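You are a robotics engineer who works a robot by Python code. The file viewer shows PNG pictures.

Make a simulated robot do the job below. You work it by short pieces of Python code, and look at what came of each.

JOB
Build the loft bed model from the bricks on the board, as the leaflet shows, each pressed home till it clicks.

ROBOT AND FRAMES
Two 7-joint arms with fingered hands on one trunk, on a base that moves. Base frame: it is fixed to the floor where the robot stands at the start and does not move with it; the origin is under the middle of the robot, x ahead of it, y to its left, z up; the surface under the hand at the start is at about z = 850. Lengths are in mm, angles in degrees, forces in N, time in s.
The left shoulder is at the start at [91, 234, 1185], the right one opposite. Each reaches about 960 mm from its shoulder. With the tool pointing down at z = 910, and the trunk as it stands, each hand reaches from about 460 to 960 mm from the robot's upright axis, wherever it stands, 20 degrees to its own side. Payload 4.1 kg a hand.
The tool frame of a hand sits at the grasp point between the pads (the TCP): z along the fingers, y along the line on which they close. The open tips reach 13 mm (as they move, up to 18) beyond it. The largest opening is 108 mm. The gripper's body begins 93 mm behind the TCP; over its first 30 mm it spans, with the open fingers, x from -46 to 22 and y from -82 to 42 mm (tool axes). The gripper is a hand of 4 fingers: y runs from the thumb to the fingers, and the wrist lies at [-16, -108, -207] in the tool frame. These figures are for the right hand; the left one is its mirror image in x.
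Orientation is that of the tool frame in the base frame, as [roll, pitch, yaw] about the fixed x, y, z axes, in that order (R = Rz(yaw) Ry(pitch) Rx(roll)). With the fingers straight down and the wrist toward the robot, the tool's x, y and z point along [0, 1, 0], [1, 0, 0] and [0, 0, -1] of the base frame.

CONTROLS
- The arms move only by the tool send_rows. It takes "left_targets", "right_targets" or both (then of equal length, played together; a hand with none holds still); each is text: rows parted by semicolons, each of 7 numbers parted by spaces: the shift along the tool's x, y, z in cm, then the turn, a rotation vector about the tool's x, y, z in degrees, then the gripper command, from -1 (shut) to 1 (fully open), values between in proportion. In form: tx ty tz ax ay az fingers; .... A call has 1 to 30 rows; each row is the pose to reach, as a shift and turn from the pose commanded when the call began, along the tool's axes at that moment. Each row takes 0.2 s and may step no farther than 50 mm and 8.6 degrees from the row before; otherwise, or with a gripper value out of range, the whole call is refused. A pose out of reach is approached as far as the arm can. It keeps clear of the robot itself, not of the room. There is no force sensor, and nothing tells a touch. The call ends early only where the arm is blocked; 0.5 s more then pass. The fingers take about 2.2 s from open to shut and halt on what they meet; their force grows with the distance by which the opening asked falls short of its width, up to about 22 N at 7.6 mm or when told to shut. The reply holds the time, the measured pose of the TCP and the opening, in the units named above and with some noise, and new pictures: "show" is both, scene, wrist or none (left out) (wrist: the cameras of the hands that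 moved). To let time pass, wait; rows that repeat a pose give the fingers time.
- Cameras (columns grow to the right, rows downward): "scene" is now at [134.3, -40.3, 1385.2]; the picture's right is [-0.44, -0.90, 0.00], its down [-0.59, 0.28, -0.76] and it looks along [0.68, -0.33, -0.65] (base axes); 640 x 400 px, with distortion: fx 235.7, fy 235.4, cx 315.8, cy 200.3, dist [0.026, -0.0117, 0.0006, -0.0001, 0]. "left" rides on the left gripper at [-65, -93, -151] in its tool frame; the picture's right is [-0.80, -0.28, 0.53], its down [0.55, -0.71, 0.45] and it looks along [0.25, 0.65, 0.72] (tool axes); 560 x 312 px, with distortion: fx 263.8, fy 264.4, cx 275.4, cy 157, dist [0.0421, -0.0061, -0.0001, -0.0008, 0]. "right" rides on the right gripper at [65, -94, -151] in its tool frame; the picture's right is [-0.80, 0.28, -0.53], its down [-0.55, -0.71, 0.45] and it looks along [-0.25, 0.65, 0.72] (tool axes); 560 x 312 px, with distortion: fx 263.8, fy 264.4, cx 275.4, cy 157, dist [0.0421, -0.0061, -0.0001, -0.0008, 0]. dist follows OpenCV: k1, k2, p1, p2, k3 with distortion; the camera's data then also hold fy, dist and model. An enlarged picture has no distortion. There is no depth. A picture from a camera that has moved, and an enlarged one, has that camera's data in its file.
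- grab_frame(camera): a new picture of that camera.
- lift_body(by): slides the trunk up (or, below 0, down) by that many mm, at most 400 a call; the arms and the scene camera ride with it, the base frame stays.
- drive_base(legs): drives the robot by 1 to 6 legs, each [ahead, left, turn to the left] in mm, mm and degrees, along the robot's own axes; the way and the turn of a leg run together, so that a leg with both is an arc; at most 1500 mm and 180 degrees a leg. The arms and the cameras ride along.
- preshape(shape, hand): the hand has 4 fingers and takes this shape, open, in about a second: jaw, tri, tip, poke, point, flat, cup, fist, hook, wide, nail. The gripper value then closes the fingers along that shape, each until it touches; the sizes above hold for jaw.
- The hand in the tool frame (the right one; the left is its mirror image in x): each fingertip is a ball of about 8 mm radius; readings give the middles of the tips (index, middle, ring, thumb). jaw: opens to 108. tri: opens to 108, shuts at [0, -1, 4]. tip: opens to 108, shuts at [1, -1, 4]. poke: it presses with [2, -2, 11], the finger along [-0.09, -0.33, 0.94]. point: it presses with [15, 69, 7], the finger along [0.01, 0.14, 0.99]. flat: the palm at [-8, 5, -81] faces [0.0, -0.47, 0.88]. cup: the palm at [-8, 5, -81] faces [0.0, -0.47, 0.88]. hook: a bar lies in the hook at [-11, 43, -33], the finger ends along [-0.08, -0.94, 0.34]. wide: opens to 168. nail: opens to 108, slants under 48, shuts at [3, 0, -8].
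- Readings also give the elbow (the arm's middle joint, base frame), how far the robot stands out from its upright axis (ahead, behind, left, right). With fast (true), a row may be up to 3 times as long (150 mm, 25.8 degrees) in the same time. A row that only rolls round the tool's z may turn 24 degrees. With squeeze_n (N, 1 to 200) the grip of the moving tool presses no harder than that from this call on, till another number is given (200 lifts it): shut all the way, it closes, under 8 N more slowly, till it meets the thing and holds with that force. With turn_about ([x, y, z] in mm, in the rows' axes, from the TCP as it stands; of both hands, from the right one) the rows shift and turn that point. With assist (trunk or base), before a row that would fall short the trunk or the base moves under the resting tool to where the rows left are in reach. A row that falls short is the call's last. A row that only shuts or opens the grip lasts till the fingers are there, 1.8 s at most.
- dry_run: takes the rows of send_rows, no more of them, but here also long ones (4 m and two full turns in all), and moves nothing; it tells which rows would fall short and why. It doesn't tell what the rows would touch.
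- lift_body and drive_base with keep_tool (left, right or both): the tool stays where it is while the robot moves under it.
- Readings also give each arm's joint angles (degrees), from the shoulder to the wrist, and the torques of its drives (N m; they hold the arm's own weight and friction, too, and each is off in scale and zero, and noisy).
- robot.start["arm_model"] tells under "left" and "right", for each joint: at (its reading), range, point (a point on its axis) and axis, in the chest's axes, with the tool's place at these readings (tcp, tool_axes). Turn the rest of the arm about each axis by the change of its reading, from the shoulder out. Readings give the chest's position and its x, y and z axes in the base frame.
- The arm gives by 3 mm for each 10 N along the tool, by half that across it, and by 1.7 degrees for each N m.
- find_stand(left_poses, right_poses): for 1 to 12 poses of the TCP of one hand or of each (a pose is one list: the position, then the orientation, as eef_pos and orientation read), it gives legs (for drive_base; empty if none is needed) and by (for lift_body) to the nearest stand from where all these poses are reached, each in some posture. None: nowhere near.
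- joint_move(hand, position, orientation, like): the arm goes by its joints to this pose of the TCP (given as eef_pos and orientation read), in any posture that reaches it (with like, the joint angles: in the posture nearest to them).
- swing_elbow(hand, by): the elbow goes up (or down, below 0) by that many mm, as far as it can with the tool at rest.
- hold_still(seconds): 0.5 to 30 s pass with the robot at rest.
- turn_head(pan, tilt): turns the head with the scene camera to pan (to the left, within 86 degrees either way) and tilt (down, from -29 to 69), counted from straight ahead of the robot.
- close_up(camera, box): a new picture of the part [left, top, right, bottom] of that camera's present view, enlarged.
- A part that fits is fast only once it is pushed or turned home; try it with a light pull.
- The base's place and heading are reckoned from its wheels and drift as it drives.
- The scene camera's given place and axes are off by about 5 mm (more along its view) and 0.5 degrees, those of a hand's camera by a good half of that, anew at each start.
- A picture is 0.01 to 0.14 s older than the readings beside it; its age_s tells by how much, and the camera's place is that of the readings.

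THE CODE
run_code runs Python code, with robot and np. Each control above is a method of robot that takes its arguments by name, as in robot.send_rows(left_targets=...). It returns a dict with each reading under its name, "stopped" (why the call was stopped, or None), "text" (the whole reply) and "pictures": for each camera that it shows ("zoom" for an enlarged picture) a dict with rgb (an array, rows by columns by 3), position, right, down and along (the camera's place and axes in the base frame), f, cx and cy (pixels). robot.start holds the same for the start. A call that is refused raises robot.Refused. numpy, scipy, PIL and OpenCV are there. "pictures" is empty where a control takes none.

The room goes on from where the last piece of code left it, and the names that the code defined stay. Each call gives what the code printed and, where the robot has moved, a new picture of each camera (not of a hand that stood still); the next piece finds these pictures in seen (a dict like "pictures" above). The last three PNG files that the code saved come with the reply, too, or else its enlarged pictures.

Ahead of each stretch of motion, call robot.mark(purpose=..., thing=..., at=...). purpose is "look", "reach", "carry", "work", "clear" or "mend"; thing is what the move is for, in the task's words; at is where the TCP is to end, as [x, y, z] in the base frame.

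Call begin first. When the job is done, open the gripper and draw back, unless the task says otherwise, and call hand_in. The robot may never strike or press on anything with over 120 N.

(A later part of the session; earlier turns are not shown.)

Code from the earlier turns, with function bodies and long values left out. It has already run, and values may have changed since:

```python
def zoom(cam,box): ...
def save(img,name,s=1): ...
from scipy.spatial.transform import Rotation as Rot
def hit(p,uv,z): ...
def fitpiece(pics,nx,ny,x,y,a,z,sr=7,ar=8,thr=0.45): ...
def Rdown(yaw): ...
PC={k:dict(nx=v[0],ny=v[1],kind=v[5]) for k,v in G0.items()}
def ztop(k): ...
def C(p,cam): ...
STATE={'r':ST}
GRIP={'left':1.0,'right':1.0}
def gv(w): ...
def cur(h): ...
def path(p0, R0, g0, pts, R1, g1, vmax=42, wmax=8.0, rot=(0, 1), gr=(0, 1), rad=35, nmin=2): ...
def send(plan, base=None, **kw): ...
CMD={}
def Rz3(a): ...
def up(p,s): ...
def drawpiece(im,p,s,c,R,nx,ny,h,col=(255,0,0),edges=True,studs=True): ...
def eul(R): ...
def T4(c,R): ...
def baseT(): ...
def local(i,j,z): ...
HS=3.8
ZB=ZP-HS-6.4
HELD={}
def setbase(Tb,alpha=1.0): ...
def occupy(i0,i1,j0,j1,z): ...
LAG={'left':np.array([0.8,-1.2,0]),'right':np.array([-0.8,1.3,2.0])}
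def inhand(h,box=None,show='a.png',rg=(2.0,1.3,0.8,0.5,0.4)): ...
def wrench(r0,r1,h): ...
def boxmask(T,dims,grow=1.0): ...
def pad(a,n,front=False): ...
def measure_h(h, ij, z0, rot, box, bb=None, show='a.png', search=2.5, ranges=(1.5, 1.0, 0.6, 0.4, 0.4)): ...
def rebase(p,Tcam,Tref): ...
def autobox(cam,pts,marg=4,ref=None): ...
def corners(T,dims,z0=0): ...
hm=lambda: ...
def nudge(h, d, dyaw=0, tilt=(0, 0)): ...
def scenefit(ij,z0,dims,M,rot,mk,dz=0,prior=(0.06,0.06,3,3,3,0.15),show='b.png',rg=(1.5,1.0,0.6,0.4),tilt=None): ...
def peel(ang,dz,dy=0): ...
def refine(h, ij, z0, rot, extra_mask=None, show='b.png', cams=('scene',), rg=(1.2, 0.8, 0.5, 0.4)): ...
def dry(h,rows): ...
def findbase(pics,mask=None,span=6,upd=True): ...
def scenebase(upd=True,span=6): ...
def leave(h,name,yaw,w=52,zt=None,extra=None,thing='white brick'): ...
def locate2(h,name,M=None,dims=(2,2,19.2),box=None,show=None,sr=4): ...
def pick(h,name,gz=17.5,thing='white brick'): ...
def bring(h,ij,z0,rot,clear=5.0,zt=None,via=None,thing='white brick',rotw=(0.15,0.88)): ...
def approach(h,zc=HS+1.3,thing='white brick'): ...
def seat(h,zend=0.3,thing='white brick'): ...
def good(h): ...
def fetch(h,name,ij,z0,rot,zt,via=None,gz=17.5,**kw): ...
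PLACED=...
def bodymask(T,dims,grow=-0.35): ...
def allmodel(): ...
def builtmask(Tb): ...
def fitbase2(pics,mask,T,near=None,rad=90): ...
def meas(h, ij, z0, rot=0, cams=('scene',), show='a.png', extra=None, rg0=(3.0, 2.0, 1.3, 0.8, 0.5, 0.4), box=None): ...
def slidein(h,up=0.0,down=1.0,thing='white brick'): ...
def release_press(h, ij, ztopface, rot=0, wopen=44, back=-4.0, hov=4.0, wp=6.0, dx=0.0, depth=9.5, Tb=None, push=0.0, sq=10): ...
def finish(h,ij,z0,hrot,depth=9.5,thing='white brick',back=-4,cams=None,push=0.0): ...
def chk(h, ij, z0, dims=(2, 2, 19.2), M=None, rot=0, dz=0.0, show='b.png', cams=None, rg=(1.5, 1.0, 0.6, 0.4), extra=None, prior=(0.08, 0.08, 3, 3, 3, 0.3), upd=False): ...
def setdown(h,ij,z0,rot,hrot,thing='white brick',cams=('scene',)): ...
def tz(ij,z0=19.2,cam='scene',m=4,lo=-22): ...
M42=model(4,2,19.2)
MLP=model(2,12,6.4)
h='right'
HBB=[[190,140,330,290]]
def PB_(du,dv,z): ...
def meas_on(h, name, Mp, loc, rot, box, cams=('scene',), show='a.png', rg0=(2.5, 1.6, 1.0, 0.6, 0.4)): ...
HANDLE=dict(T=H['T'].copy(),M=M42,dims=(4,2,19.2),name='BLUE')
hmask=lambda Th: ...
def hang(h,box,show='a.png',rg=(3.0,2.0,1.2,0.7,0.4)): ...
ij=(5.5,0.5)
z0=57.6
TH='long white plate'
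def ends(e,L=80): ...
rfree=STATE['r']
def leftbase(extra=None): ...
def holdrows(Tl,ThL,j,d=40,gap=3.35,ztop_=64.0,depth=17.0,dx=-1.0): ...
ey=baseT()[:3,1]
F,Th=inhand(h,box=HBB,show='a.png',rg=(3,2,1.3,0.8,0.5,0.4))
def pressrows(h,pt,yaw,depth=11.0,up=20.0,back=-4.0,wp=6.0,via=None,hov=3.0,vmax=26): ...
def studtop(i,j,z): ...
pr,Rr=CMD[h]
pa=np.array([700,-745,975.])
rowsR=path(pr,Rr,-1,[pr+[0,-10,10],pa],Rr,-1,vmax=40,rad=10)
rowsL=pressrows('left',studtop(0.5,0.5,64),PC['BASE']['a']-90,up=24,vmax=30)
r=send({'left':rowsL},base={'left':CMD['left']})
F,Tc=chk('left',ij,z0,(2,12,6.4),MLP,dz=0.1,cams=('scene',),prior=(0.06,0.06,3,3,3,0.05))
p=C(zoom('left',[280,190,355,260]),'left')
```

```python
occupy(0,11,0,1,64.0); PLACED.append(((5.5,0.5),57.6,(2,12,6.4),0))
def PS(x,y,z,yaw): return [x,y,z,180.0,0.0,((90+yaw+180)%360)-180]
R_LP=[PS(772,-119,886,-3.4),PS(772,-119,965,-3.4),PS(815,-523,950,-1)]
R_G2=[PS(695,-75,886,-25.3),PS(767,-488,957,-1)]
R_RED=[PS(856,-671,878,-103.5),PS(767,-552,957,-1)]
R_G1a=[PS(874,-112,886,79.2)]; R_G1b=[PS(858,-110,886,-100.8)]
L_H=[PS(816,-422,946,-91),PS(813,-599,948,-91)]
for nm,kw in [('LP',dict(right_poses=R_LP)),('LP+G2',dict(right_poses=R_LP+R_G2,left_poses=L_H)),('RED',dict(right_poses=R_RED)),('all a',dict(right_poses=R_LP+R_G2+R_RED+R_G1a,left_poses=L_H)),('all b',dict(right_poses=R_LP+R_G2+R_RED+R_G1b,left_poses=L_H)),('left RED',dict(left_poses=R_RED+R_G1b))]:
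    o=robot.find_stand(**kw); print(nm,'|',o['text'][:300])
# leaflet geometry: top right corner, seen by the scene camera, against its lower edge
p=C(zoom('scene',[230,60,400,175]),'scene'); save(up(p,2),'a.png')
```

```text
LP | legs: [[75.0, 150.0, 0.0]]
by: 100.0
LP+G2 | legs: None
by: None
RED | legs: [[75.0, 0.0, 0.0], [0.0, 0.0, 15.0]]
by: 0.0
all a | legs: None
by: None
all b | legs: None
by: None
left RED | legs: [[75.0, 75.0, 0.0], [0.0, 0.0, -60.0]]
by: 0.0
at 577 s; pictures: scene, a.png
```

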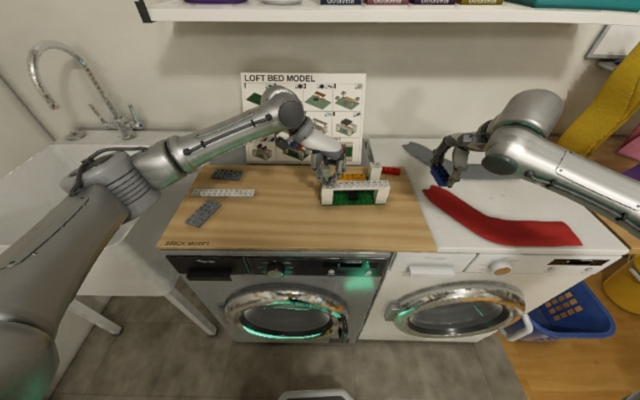

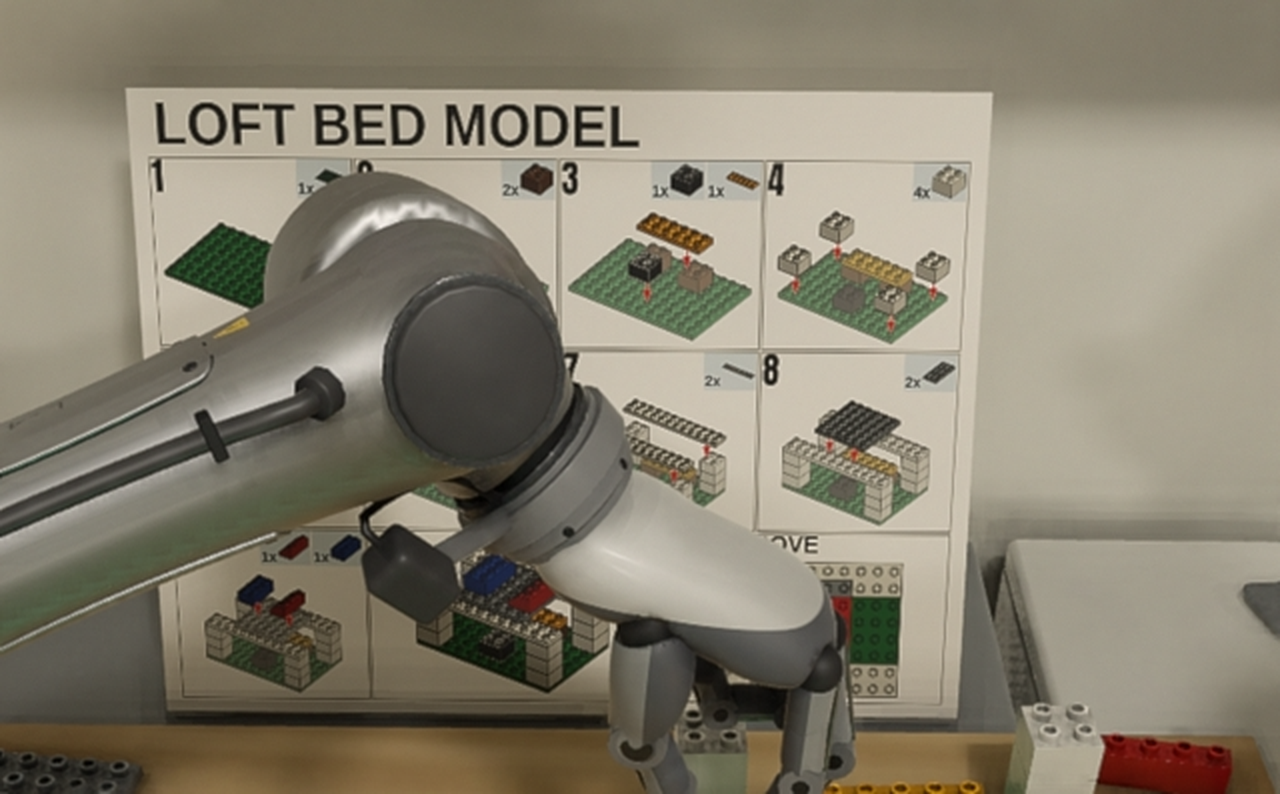

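```python
AM=robot.start['arm_model']
def fk(hh,q):
    A=AM[hh]; T=np.eye(4); pts=[]
    for k in range(7):
        a=np.array(A['axis'][k]); p=np.array(A['point'][k]); R=Rot.from_rotvec(a/np.linalg.norm(a)*np.radians(q[k]-A['at'][k])).as_matrix(); pts.append((T@np.r_[p,1])[:3]); T=T@T4(p-R@p,R)
    return T@T4(np.array(A['tcp']),np.array(A['tool_axes']).T),pts
from scipy.optimize import least_squares as lsq
def ik(hh,pos,yaw,stand,seeds=None,R=None):
    sx,sy,hd,dz=stand; Tc=T4([sx,sy,1166.5+dz],Rz3(hd))@T4([0.5,3.0,0],np.eye(3)); Tt=np.linalg.inv(Tc)@T4(pos,Rdown(yaw) if R is None else R)
    rg=np.array(AM[hh]['range']); lo,hi=rg[:,0]+3,rg[:,1]-3; mid=(lo+hi)/2; best=None
    for q0 in (seeds or [STATE['r'][hh+'_joint angles'],[60,70,10,80,40,-70,40],[70,80,40,60,-60,-60,60]]):
        def f(q):
            T,_=fk(hh,q); return np.r_[(T[:3,3]-Tt[:3,3]),3*Rot.from_matrix(T[:3,:3].T@Tt[:3,:3]).as_rotvec(degrees=True),0.6*((q-mid)/(hi-mid))**5]
        s=lsq(f,np.clip(q0,lo+1,hi-1),bounds=(lo,hi),max_nfev=60); e=np.linalg.norm(s.fun[:6]); m=np.minimum(s.x-rg[:,0],rg[:,1]-s.x).min()
        if best is None or (e>1.5,-m if e<=1.5 else e)<(best[0]>1.5,-best[1] if best[0]<=1.5 else best[0]): best=(e,m,s.x)
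    return best
r=STATE['r']; T,_=fk('right',r['right_joint angles']); print(T[:3,3]+r['chest position'],r['right_eef_pos'])
TASK={'LP1':('right',[772,-119,886],-3.4),'LPb':('right',[815,-523,950],-1),'G2':('right',[695,-75,886],-25.3),'G2up':('right',[695,-75,965],-25.3),'RED-':('right',[856,-671,878],-103.5),'RED+':('right',[856,-671,878],76.5),'G1a':('right',[874,-112,886],79.2),'G1b':('right',[858,-110,886],-100.8),'Lh':('left',[816,-422,946],-91),'Lr':('left',[813,-599,948],-91),'LRED':('left',[856,-671,878],-103.5)}
for st in [(80,-383,0,0),(150,-383,0,0),(150,-233,0,0),(150,-233,0,60),(170,-280,0,0),(170,-180,0,0),(170,-330,15,0)]:
    print(st,' '.join(f"{k}:{'%d'%b[1] if b[0]<1.5 else 'X%d'%b[0]}" for k,b in ((k,ik(v[0],v[1],v[2],st)) for k,v in TASK.items())))
```

```text
[ 695.65 -742.85  980.95] [698.2, -745.4, 977.3]
(80, -383, 0, 0) LP1:15 LPb:42 G2:3 G2up:7 RED-:15 RED+:38 G1a:X51 G1b:X120 Lh:43 Lr:X12 LRED:X75
(150, -383, 0, 0) LP1:21 LPb:27 G2:7 G2up:11 RED-:15 RED+:44 G1a:X12 G1b:X89 Lh:49 Lr:31 LRED:X38
(150, -233, 0, 0) LP1:37 LPb:28 G2:28 G2up:31 RED-:13 RED+:34 G1a:41 G1b:X31 Lh:35 Lr:X28 LRED:X98
(150, -233, 0, 60) LP1:36 LPb:31 G2:27 G2up:29 RED-:13 RED+:35 G1a:37 G1b:X37 Lh:33 Lr:X31 LRED:X107
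(170, -280, 0, 0) LP1:36 LPb:23 G2:24 G2up:28 RED-:18 RED+:39 G1a:37 G1b:X39 Lh:43 Lr:7 LRED:X67
(170, -180, 0, 0) LP1:32 LPb:26 G2:25 G2up:26 RED-:13 RED+:31 G1a:50 G1b:X4 Lh:29 Lr:X41 LRED:X115
(170, -330, 15, 0) LP1:33 LPb:12 G2:21 G2up:24 RED-:18 RED+:45 G1a:54 G1b:X23 Lh:28 Lr:X21 LRED:X92
at 577 s; pictures: none, as the robot has not moved
```

```python
st=(165,-295,0,0); TASK['Lr']=('left',[813,-583,948],-91); TASK['park']=('left',[645,150,1030],-90); TASK['GPr']=('right',[727,-552,950],-1)
print(st,' '.join(f"{k}:{'%d'%b[1] if b[0]<1.5 else 'X%d'%b[0]}" for k,b in ((k,ik(v[0],v[1],v[2],st)) for k,v in TASK.items())))
ref=C(robot.grab_frame(camera='scene')['pictures']['scene'],'scene')
for nm,uv,z in [('sink leg',(216,334),0),('washer foot L',(236,342),0),('washer foot mid',(357,340),0),('base front',(310,390),280),('door ring bottom',(283,338),350),('door ring top',(283,285),650)]:
    print(nm,np.ravel(hit(ref,np.array(uv,float),z)).round(0))
```

```text
(165, -295, 0, 0) LP1:35 LPb:24 G2:22 G2up:26 RED-:18 RED+:40 G1a:34 G1b:X47 Lh:45 Lr:19 LRED:X63 park:29 GPr:8
sink leg [626. 118.   0.]
washer foot L [584.   7.   0.]
washer foot mid [ 564. -613.    0.]
base front [ 343. -370.  280.]
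door ring bottom [ 496. -271.  350.]
door ring top [ 565. -296.  650.]
at 577 s; pictures: none, as the robot has not moved
```

```python
h='left'; p0,R0=CMD[h]; pk=np.array([560,62,1030.])
rows=path(p0,R0,GRIP[h],[np.r_[p0[:2],985],[620,-100,1025],pk],R0,1.0,vmax=42,rad=60,gr=(0.3,0.9)); dry(h,rows)
robot.mark(purpose='clear',thing='long white plate',at=pk.tolist())
r=send({h:rows},base={h:CMD[h]})
robot.mark(purpose='reach',thing='second long white plate',at=(cur('right')[0]+[85,88,0]).tolist())
rb=STATE['r']; r=robot.drive_base(legs=[[85,88,0]]); STATE['r']=r; print(r['stopped'],r['robot x, y, heading'],rb['robot x, y, heading'])
for hh in ('left','right'): print(hh,cur(hh)[0],CMD[hh][0],r[hh+'_orientation'])
```

```text
19 every row is in reach
left fingertips at the last pose, as now bent (base frame): [[550.0, 54.0, 1026.0], [568.0, 51.0, 1025.0], [586.0, 69.0, 1088.0], [559.0, 73.0, 1026.0]]
left t 580.8 pos [560.2, 61.8, 1028.1] ori [179.9, -0.1, -0.8] w 95.3 stopped None
None [163.1, -296.2, -0.3] [80.5, -382.9, -0.1]
left [ 646.6  147.9 1029.7] [ 560.   62. 1030.] [179.8, -0.1, -1.0]
right [ 783.6 -658.1  977.3] [ 700. -745.  975.] [-179.8, -1.5, 88.9]
at 583 s; pictures: scene, right, left
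```

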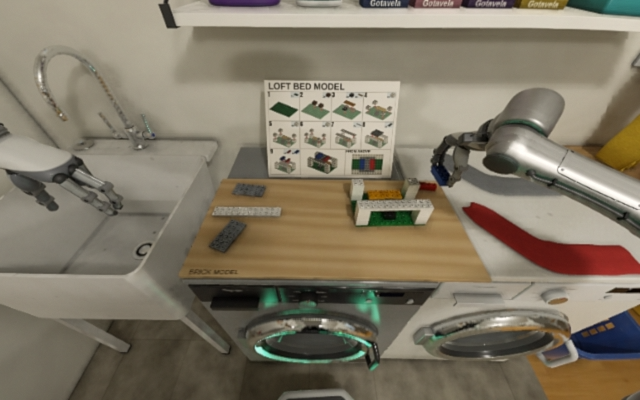

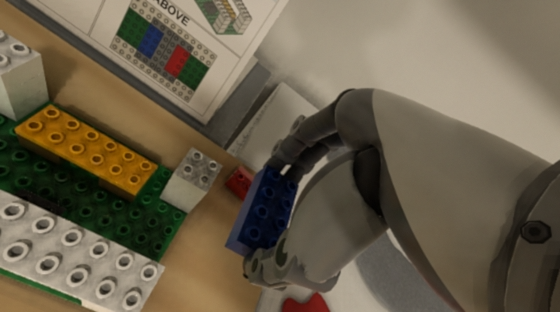

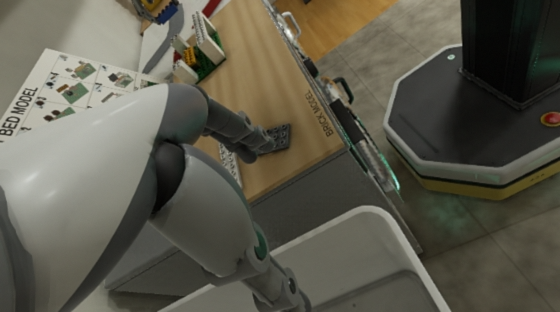

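```python
a0=rb['robot x, y, heading']; a1=r['robot x, y, heading']; D=T4([a1[0],a1[1],0],Rz3(a1[2]))@np.linalg.inv(T4([a0[0],a0[1],0],Rz3(a0[2])))
for hh in CMD: Tn=D@T4(*CMD[hh]); CMD[hh]=(Tn[:3,3],Tn[:3,:3]); print(hh,(cur(hh)[0]-CMD[hh][0]).round(1),Rot.from_matrix(CMD[hh][1].T@cur(hh)[1]).as_rotvec(degrees=True).round(2))
T,s2=scenebase(); save((255*(up(s2,2)/255.)**0.8).astype(np.uint8),'a.png')
ref=C(robot.grab_frame(camera='scene')['pictures']['scene'],'scene')
def scenepiece(name,sr=6,ar=3):
    P=PC[name]; ref=C(robot.grab_frame(camera='scene')['pictures']['scene'],'scene'); TP=T4([P['x'],P['y'],ZB],Rz3(P['a'])); dP=(P['nx'],P['ny'],6.4 if P['kind']=='p' else 19.2)
    p=C(zoom('scene',autobox('scene',corners(TP,dP),6,ref)),'scene'); f=fitpiece([p],P['nx'],P['ny'],P['x'],P['y'],P['a'],ztop(name),sr=sr,ar=ar)
    print(name,None if f is None else np.round([f['x']-P['x'],f['y']-P['y'],f['a']-P['a'],f['n'],f['rms']],2))
    if f and f['n']>=0.7*P['nx']*P['ny']: P.update(x=f['x'],y=f['y'],a=f['a'])
    return p
for n in ('LP1','GP1','GP2'): p=scenepiece(n)
F,Th=inhand('right',box=HBB,show='b.png'); h='right'
```

```text
left [ 2.4  0.9 -0.3] [-0.2   0.1  -0.01]
right [2.3 2.4 2.3] [ 0.02  0.04 -0.04]
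 base 49 [ 767.  -522.7  868.4] [ 0.01 -0.04 -1.02] moved [-1.1 -1.7  0.6]
LP1 [ 0.28 -1.77 -0.13 24.    0.07]
GP1 [ 0.24 -2.02 -0.16 18.    0.03]
GP2 [ 0.32 -1.59 -0.12 18.    0.05]
 pose [ 784.6 -657.7   97.8] [ 1.9 -0.1 -0.3] 308 / 352 lag [2.6 2.  2.1]
 tips [[35.8, 10.1, 13.6], [35.2, -9.4, 13.8], [-37.5, -4.4, 15.2]]
 inhand [ 0.36  0.65 17.93]
at 583 s; pictures: a.png, b.png
```

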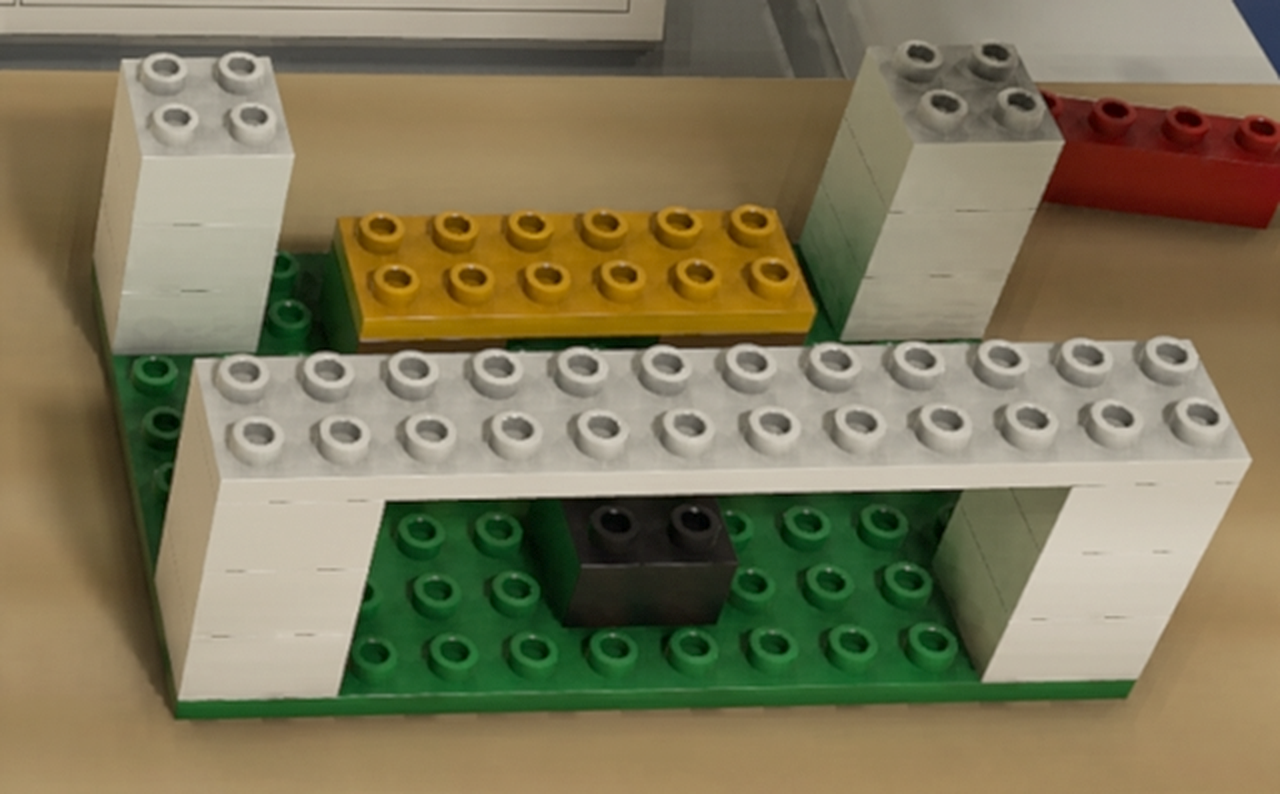

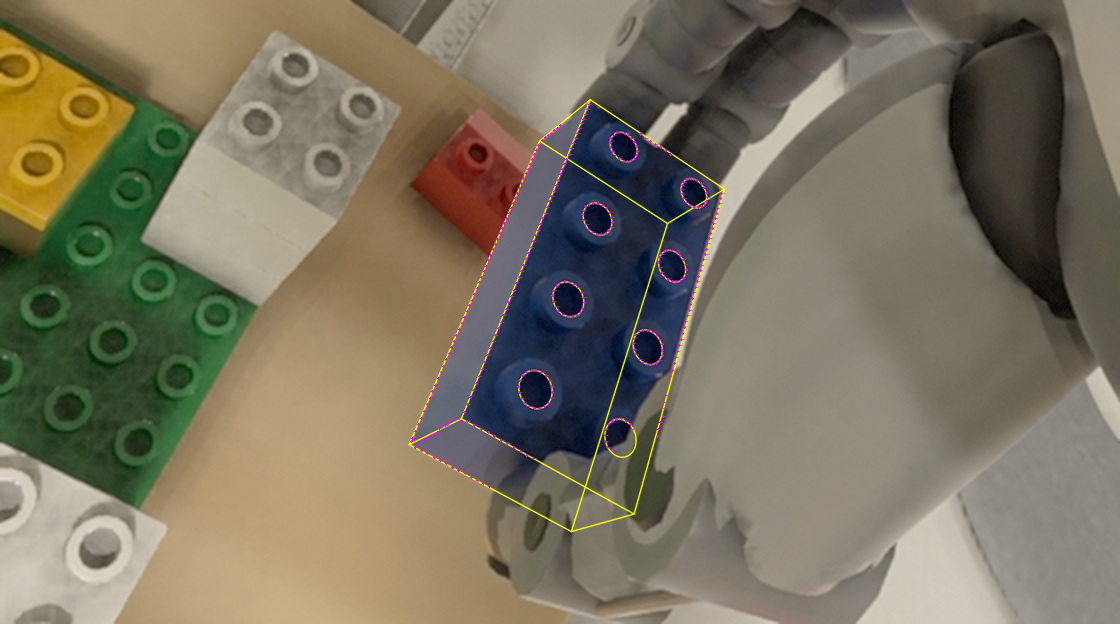

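```python
for hh in CMD: CMD[hh]=(CMD[hh][0]+[2.8,1.3,0],CMD[hh][1])
TH='blue brick as a handle for the long white plate'; P=PC['LP1']
Td=T4([P['x'],P['y'],ZB+6.4+HS+3.8],Rz3(P['a'])); Tc=Td@np.linalg.inv(HELD[h]['T']); p1,R1=Tc[:3,3]-LAG[h],Tc[:3,:3]; p0,R0=CMD[h]
rows=path(p0,R0,-1,[[780,-370,972],np.r_[p1[:2],925],p1],R1,-1,vmax=40,rot=(0.15,0.8),rad=45); dry(h,rows)
robot.mark(purpose='carry',thing=TH,at=(p1+LAG[h]).tolist())
r=send({h:rows},base={h:CMD[h]}); print(r['right_elbow'],r['right_joint angles'])
err=meas_on(h,'LP1',MLP,(0,0),0,HBB)
```

```text
21 every row is in reach
right fingertips at the last pose, as now bent (base frame): [[807.0, -115.0, 888.0], [806.0, -134.0, 888.0], [764.0, -148.0, 963.0], [734.0, -123.0, 889.0]]
right t 588.3 pos [770.3, -122.0, 892.6] ori [-179.7, 0.5, 85.6] w 53.0 stopped None
[622.4, -471.8, 1090.6] [77.6, 8.8, -78.2, 92.7, 39.6, -95.1, 101.6]
 off [-1.19 -1.68  7.55] tilt/yaw [-0.37  0.91 -0.47] (own [-1.2 -1.7  7.5] (345, 361) ) inl 371 / 395 [361, 34] plate [(802, 832), (386, 547)] [ 772.6 -120.7   -0.5] [ 0.2 -0.4 -3.4] slip [ 0.11 -0.43 -0.46] inhand [ 0.5  0.2 17.5] lag [-1.9 -1.1  1.2]
at 588 s; pictures: scene, right, a.png, b.png
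```

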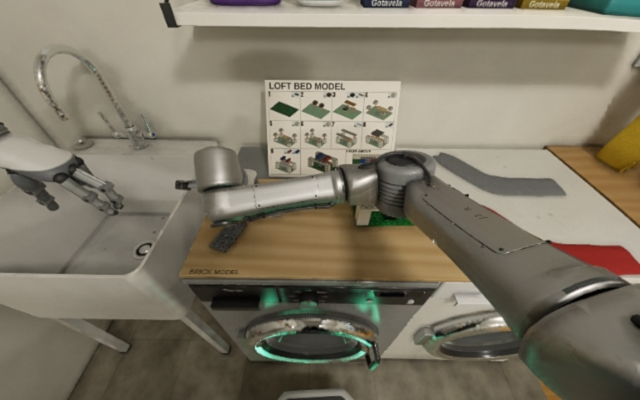

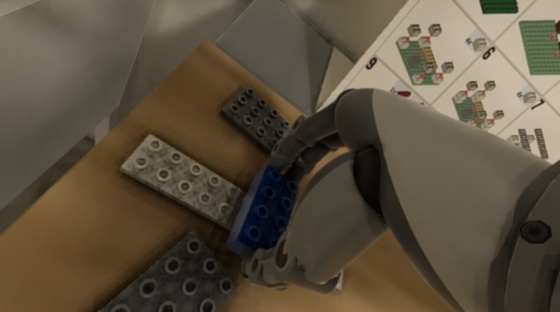

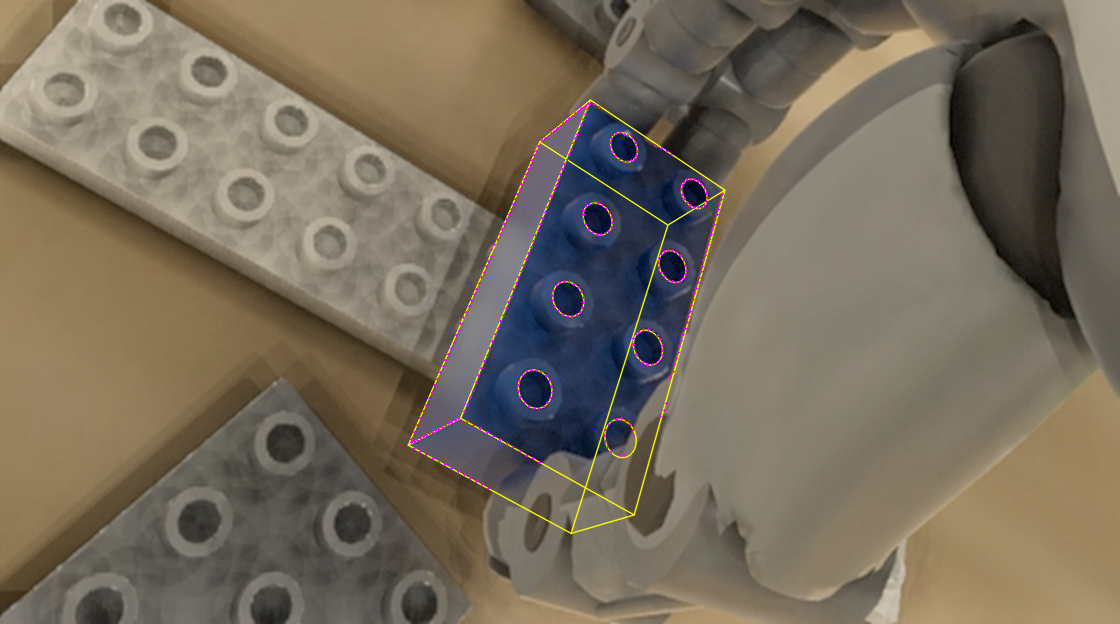

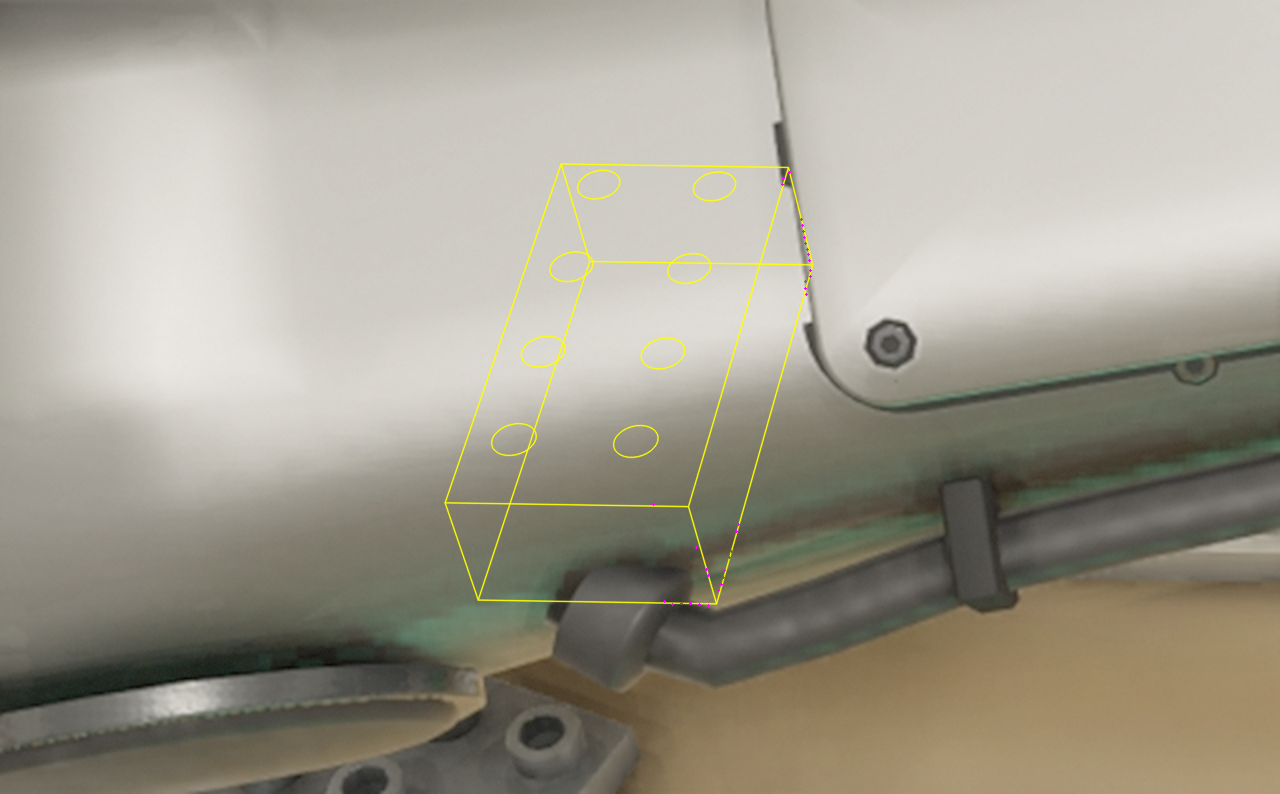

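```python
def unbias(h,d=0.6):
    H=HELD[h]; v=H['Tp'][:3,3]-H['ps'][0]['position']; v=v/np.linalg.norm(v)*d; H['Tp']=T4(H['Tp'][:3,3]+v,H['Tp'][:3,:3]); H['err']=H['err'].copy(); H['err'][:3]+=H['Tb'][:3,:3].T@v; print('   corrected',H['err'].round(2)); return H['err']
err=unbias(h)
r=approach(h,thing=TH); err=meas_on(h,'LP1',MLP,(0,0),0,HBB,show=None,cams=()); err=unbias(h); rfree=STATE['r']
if good(h) and np.hypot(*err[:2])<1.6:
    r=seat(h,zend=2.0,thing=TH); err=meas_on(h,'LP1',MLP,(0,0),0,HBB,cams=()); err=unbias(h); print(wrench(rfree,r,h)[0])
```

```text
corrected [-0.93 -1.88  7.05 -0.37  0.91 -0.47]
right t 589.0 pos [770.1, -120.8, 889.7] ori [179.5, 0.5, 86.1] w 53.0 stopped None
 off [-0.62  0.14  5.11] tilt/yaw [-0.68 -0.08 -0.01] (own [-0.6  0.1  5.1] (347, 361) ) inl 347 / 361 [361] plate [(778, 823)] [ 771.9 -120.7   -0.4] [ 0.2 -0.4 -3.3] slip [-0.05 -0.02 -0.01] inhand [ 0.4  0.2 17.5] lag [-3.1 -1.   0.8]
   corrected [-0.35 -0.06  4.62 -0.68 -0.08 -0.01]
right t 590.3 pos [771.5, -121.0, 887.5] ori [179.5, -0.2, 86.1] w 53.0 stopped None
 off [-0.26  0.02  3.93] tilt/yaw [ 0.12  0.17 -0.15] (own [-0.3  0.   3.9] (345, 359) ) inl 347 / 359 [359] plate [(785, 823)] [ 773.2 -120.    -1.2] [ 0.3 -0.5 -3.3] slip [ 0.03 -0.09 -0.17] inhand [ 0.5  0.1 17.3] lag [-1.7 -0.5  1.2]
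   corrected [ 0.01 -0.17  3.43  0.12  0.17 -0.15]
[ 0.23 -0.12  0.65  0.1  -0.1  -0.01]
at 590 s; pictures: scene, right, a.png, b.png
```

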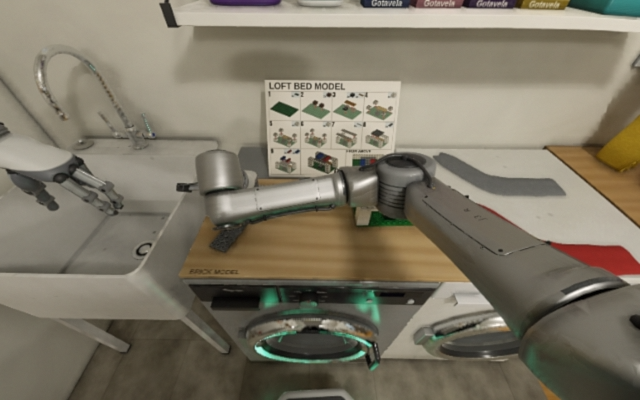

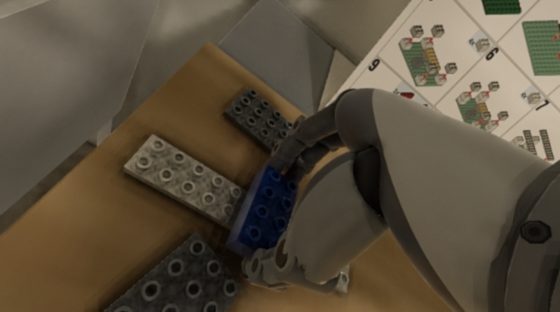

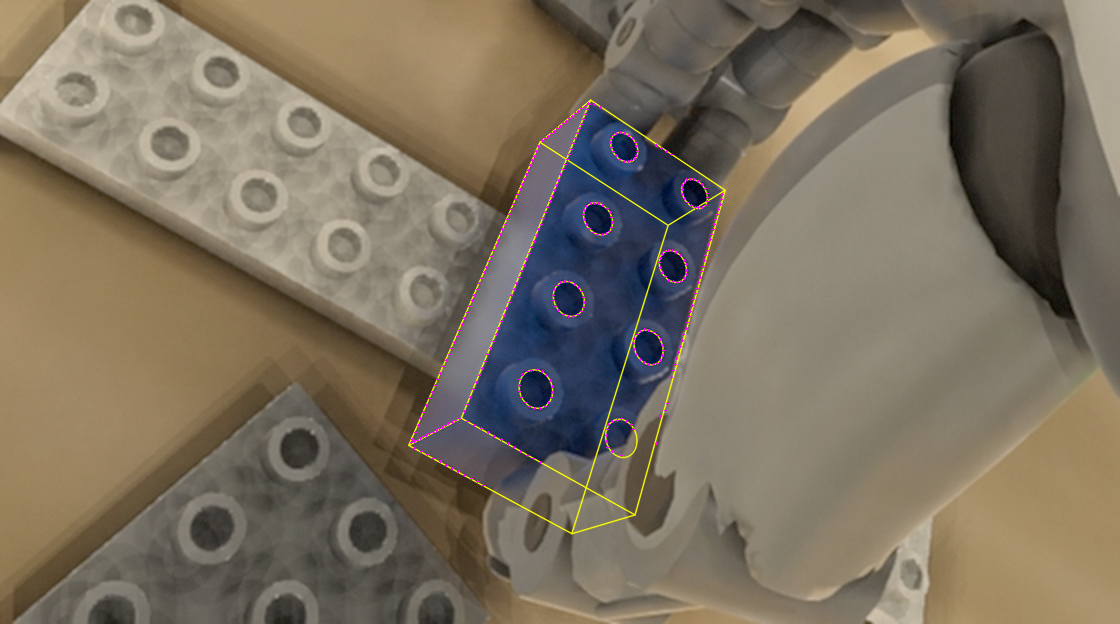

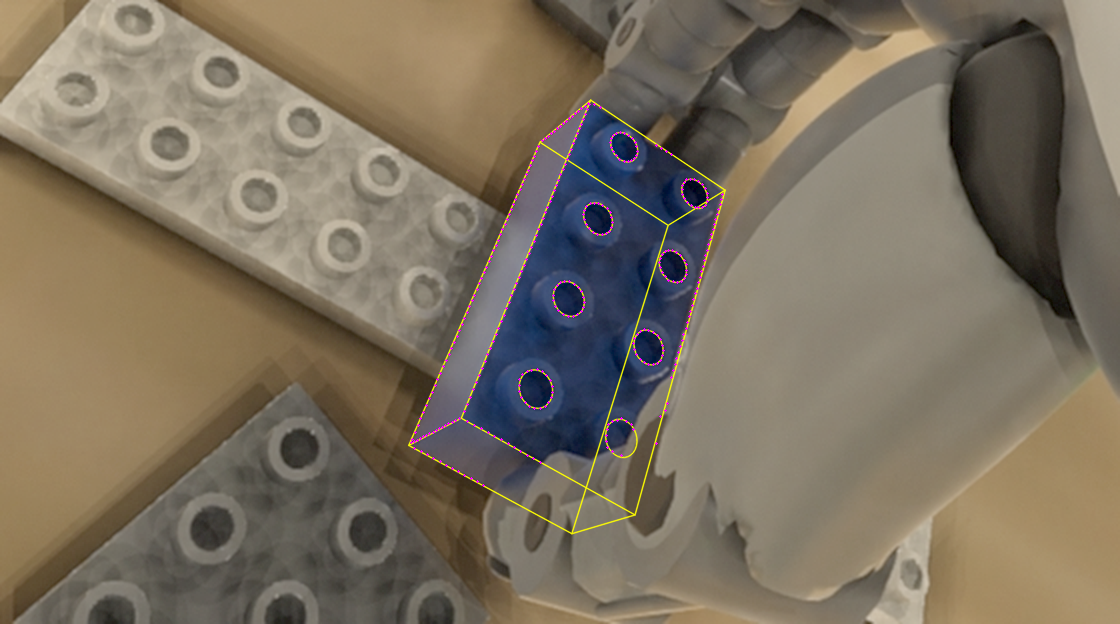

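```python
p0,R0=CMD[h]
robot.mark(purpose='work',thing=TH,at=(cur(h)[0]-[0,0,2]).tolist())
r=send({h:[(p0-[0,0,z],R0,-1) for z in (1.8,3.8,5.6)]},base={h:CMD[h]}); print(wrench(rfree,r,h)[0],r['right_fingertips'])
err=meas_on(h,'LP1',MLP,(0,0),0,HBB,show=None,cams=()); err=unbias(h)
```

```text
right t 591.4 pos [771.4, -120.1, 886.4] ori [179.4, -0.2, 86.0] w 53.0 stopped None
[-0.15 -0.97  9.52  0.07  0.11 -0.02] [[7.9, 35.6, 3.9], [-8.7, 35.9, 4.1], [-27.9, -5.1, -71.5], [-3.8, -37.8, 2.8]]
 off [-0.26  0.03  3.1 ] tilt/yaw [ 0.54  0.02 -0.14] (own [-0.3  0.   3.1] (343, 367) ) inl 343 / 367 [367] plate [(782, 823)] [ 772.8 -120.3    0.2] [ 0.3 -0.4 -3.3] slip [-0.03 -0.23 -0.64] inhand [ 0.4 -0.1 16.6] lag [-2.  -0.8  6.8]
   corrected [ 0.02 -0.16  2.61  0.54  0.02 -0.14]
at 591 s; pictures: scene, 1529_zoom.png, 1531_zoom.png
```

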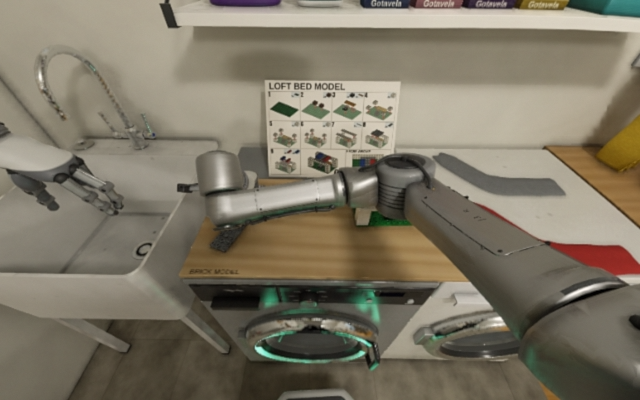

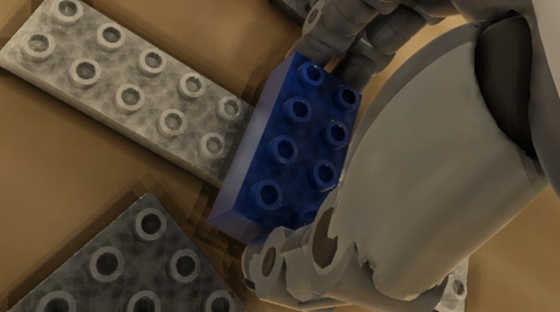

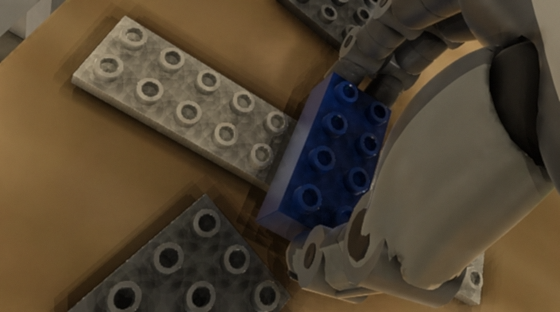

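```python
p0,R0=CMD[h]
r=send({h:[(p0-[0,0,1.8],R0,-1)]},base={h:CMD[h]}); print(wrench(rfree,r,h)[0])
err=meas_on(h,'LP1',MLP,(0,0),0,HBB,show=None,cams=()); err=unbias(h)
if err[2]<2.3:
    H=HELD[h]; HANDLE=dict(T=H['T'].copy(),M=M42,dims=(4,2,19.2),name='BLUE')
    HELD[h]=dict(T=np.linalg.inv(H['Th'])@H['Tl'],M=MLP,dims=(2,12,6.4),name='LP1'); p0,R0=CMD[h]; TH='long white plate'
    robot.mark(purpose='carry',thing=TH,at=(cur(h)[0]+[0,0,10]).tolist())
    r=send({h:[(p0+[0,0,z],R0,-1) for z in (3,7,11,16)]},base={h:CMD[h]})
    LPB=[[110,120,260,250],[275,250,365,305]]; F=hang(h,LPB)
```

```text
right t 592.1 pos [771.7, -120.5, 883.4] ori [179.4, -0.2, 86.1] w 53.0 stopped None
[-0.62 -0.6   8.56 -0.06  0.14 -0.09]
 off [-0.28 -0.02  0.62] tilt/yaw [ 0.29  0.1  -0.21] (own [-0.3 -0.   0.6] (347, 366) ) inl 347 / 366 [366] plate [(776, 810)] [ 772.8 -120.4   -0.9] [ 0.3 -0.3 -3.3] slip [-0.09  0.03  0.19] inhand [ 0.3 -0.1 16.8] lag [-1.9 -0.9  5.2]
   corrected [-0.   -0.22  0.13  0.29  0.1  -0.21]
right t 593.4 pos [770.9, -120.3, 897.2] ori [179.5, -0.2, 86.1] w 53.0 stopped None
 plate [ 772.7 -120.1   11.4] [-0.46  0.11 -3.31] 400 / 424 handle on plate [0.04 0.09 6.56] [ 0.7 -0.6 -0.1] 350 / 358 slip [0.   0.09 0.56] inhand [ 0.3  0.  17.4]
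at 593 s; pictures: scene, right, a.png
```

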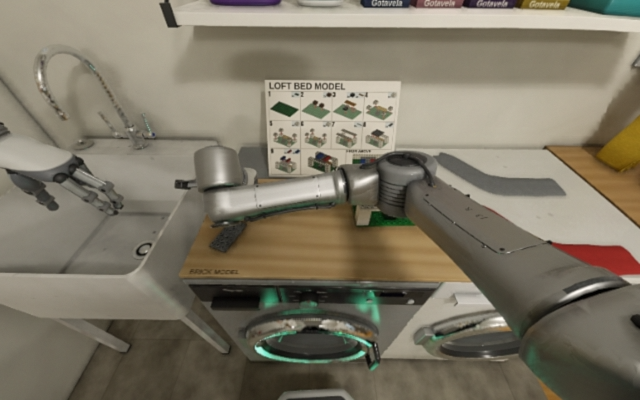

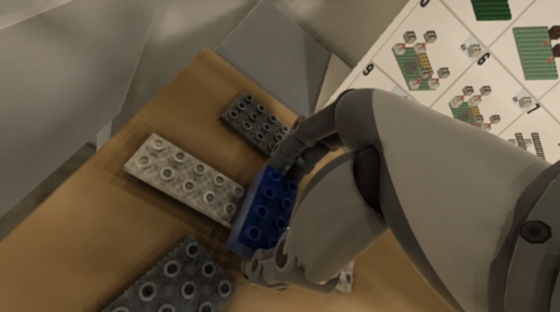

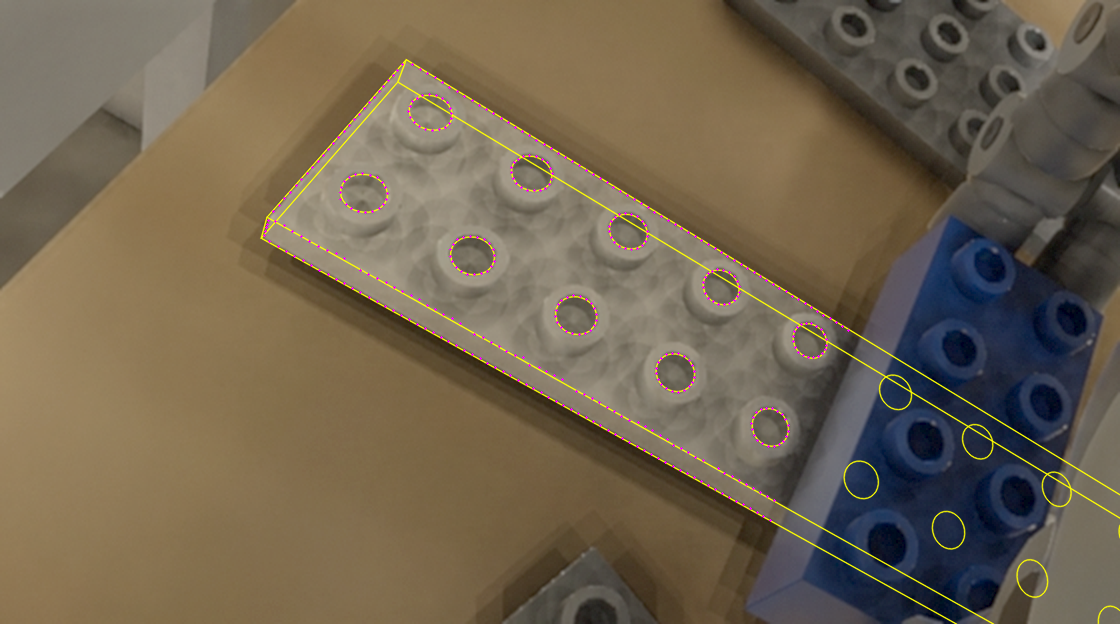

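```python
ij=(5.5,6.5); z0=57.6; rot=0
H=HELD[h]; Td=baseT()@T4(local(*ij,z0+HS+4.5),Rz3(rot)); Tc=Td@np.linalg.inv(H['T']); p1,R1=Tc[:3,3]-LAG[h],Tc[:3,:3]; p0,R0=CMD[h]
rows=path(p0,R0,-1,[np.r_[p0[:2],935],[812,-270,966],np.r_[p1[:2],965],p1],R1,-1,vmax=32,rot=(0.1,0.7),rad=30); dry(h,rows)
robot.mark(purpose='carry',thing=TH,at=(p1+LAG[h]).tolist())
r=send({h:rows},base={h:CMD[h]})
F=hang(h,LPB,show=None); err=meas(h,ij,z0,rot,extra=hmask,box=LPB[:1],rg0=(1.5,1.0,0.6,0.4)); print(ends(err))
```

```text
20 every row is in reach
right fingertips at the last pose, as now bent (base frame): [[850.0, -517.0, 953.0], [850.0, -535.0, 953.0], [807.0, -552.0, 1028.0], [776.0, -528.0, 953.0]]
right t 597.9 pos [812.5, -525.6, 958.1] ori [179.6, -0.4, 88.3] w 53.0 stopped None
 plate [ 813.5 -524.    72.4] [-0.37  0.69 -1.29] 419 / 428 handle on plate [0.4  0.04 6.24] [ 0.8 -1.3  0.1] 342 / 356 slip [-0.07  0.28  0.19] inhand [ 0.3  0.3 17.6]
 off [-1.5  -2.2   8.67] tilt/yaw [-0.3   0.66 -0.1 ] (own [-1.6 -2.2  9. ] (419, 428) ) inl 1063 / 1106 [428, 678] model [(1302, 1448), (2634, 3150)] slip [-0.   -0.   -0.02] inhand [ 0.1 -0.2 23.8] base [ 0.1  2.  -0.6] -0.11 lag [-2.2  0.3  2.2]
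('left end', array([-1.37, -2.2 ,  8.25]), 'right end', array([-1.64, -2.2 ,  9.09]))
at 598 s; pictures: scene, right, a.png, b.png
```

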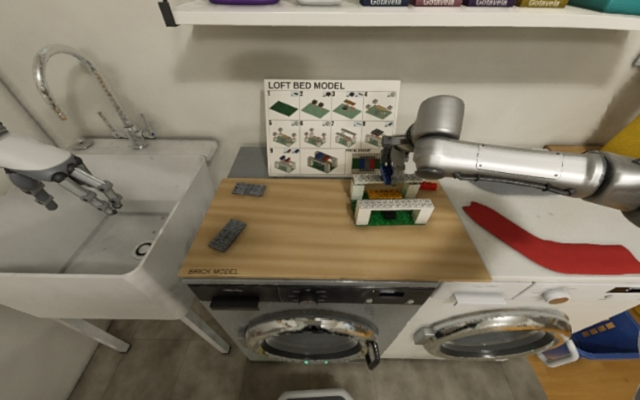

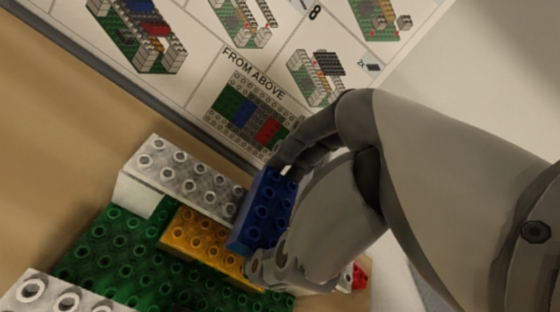

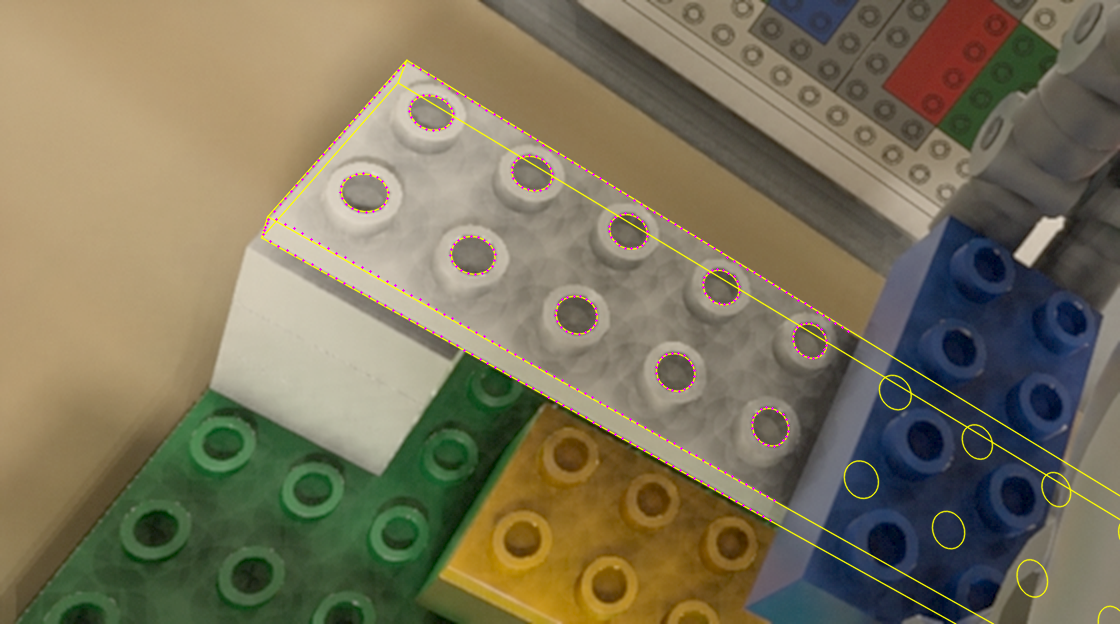

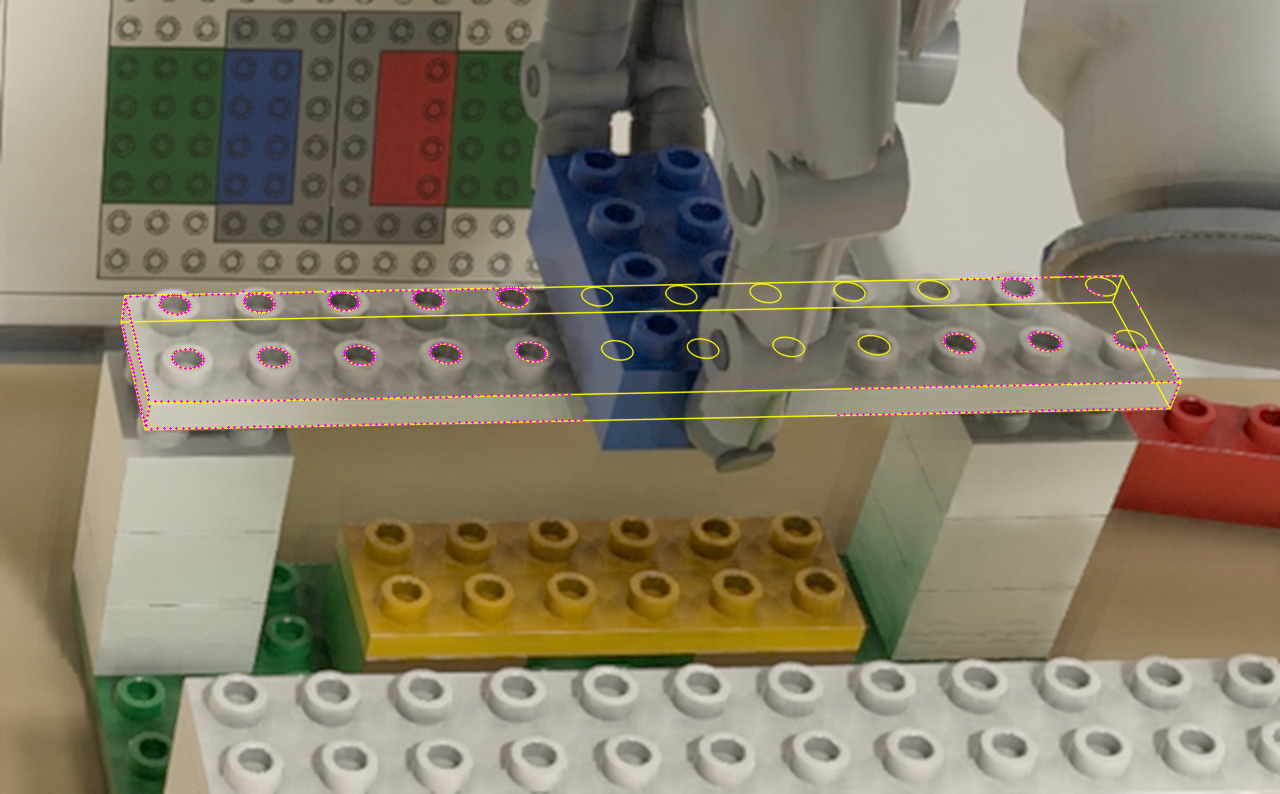

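```python
r=approach(h,zc=HS+1.6,thing=TH); rfree=STATE['r']
F=hang(h,LPB,show=None); err=meas(h,ij,z0,rot,extra=hmask,box=LPB[:1],rg0=(1.5,1.0,0.6,0.4),show=None); print(ends(err))
if np.hypot(*err[:2])<1.5:
    r=seat(h,zend=2.0,thing=TH); print(wrench(rfree,r,h)[0])
    F=hang(h,LPB,show=None); err=meas(h,ij,z0,rot,extra=hmask,box=LPB[:1],rg0=(1.5,1.0,0.6,0.4)); print(ends(err))
    p=C(zoom(h,[275,250,365,305]),h); Tb=HELD[h]['Tb']
    im=(255*(up(p,2)/255.)**0.9).astype(np.uint8); T0=Tb@T4(local(*ij,57.6+3.35),np.eye(3)); drawpiece(im,p,2,T0[:3,3],T0[:3,:3],2,12,6.4,(255,0,0)); T1=Tb@T4(local(10.5,ij[1],38.4),np.eye(3)); drawpiece(im,p,2,T1[:3,3],T1[:3,:3],2,2,19.2,(0,255,255)); save(im,'c.png')
```

```text
right t 598.6 pos [814.9, -522.7, 953.0] ori [178.9, -0.8, 88.3] w 53.0 stopped None
 plate [ 815.6 -523.2   69.5] [ 0.04 -0.11 -1.14] 416 / 428 handle on plate [0.29 0.01 6.34] [ 0.7 -1.2  0.1] 342 / 357 slip [-0.04 -0.05 -0.02] inhand [ 0.2  0.2 17.6]
 off [0.36 0.37 5.7 ] tilt/yaw [ 0.08 -0.06 -0.1 ] (own [0.5 0.4 5.7] (417, 428) ) inl 1055 / 1105 [428, 677] model [(1313, 1431), (2631, 3116)] slip [-0.    0.01  0.  ] inhand [ 0.1 -0.2 23.9] base [ 0.1  0.2 -0.1] 0.02 lag [-1.8 -1.1  2.7]
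('left end', array([0.5 , 0.37, 5.81]), 'right end', array([0.23, 0.37, 5.59]))
right t 599.9 pos [815.4, -523.3, 951.9] ori [178.8, -0.8, 88.4] w 53.0 stopped None
[-2.57 -1.38  3.82  0.34 -0.49  0.11]
 plate [ 815.6 -522.9   66.8] [-0.05 -0.03 -1.14] 416 / 426 handle on plate [0.04 0.07 6.56] [ 0.6 -1.1  0. ] 328 / 361 slip [ 0.06 -0.23 -0.46] inhand [ 0.3  0.  17.1]
 off [-0.19  0.1   3.57] tilt/yaw [ 0.07 -0.18 -0.01] (own [-0.3  0.1  3.8] (415, 427) ) inl 1043 / 1090 [427, 663] model [(1241, 1368), (2634, 3095)] slip [-0.  0.  0.] inhand [ 0.2 -0.2 23.7] base [ 0.7  0.7 -0.9] -0.1 lag [-1.5 -0.5  3.5]
('left end', array([-0.18,  0.1 ,  3.67]), 'right end', array([-0.21,  0.1 ,  3.47]))
at 600 s; pictures: scene, right, a.png, b.png, c.png
```

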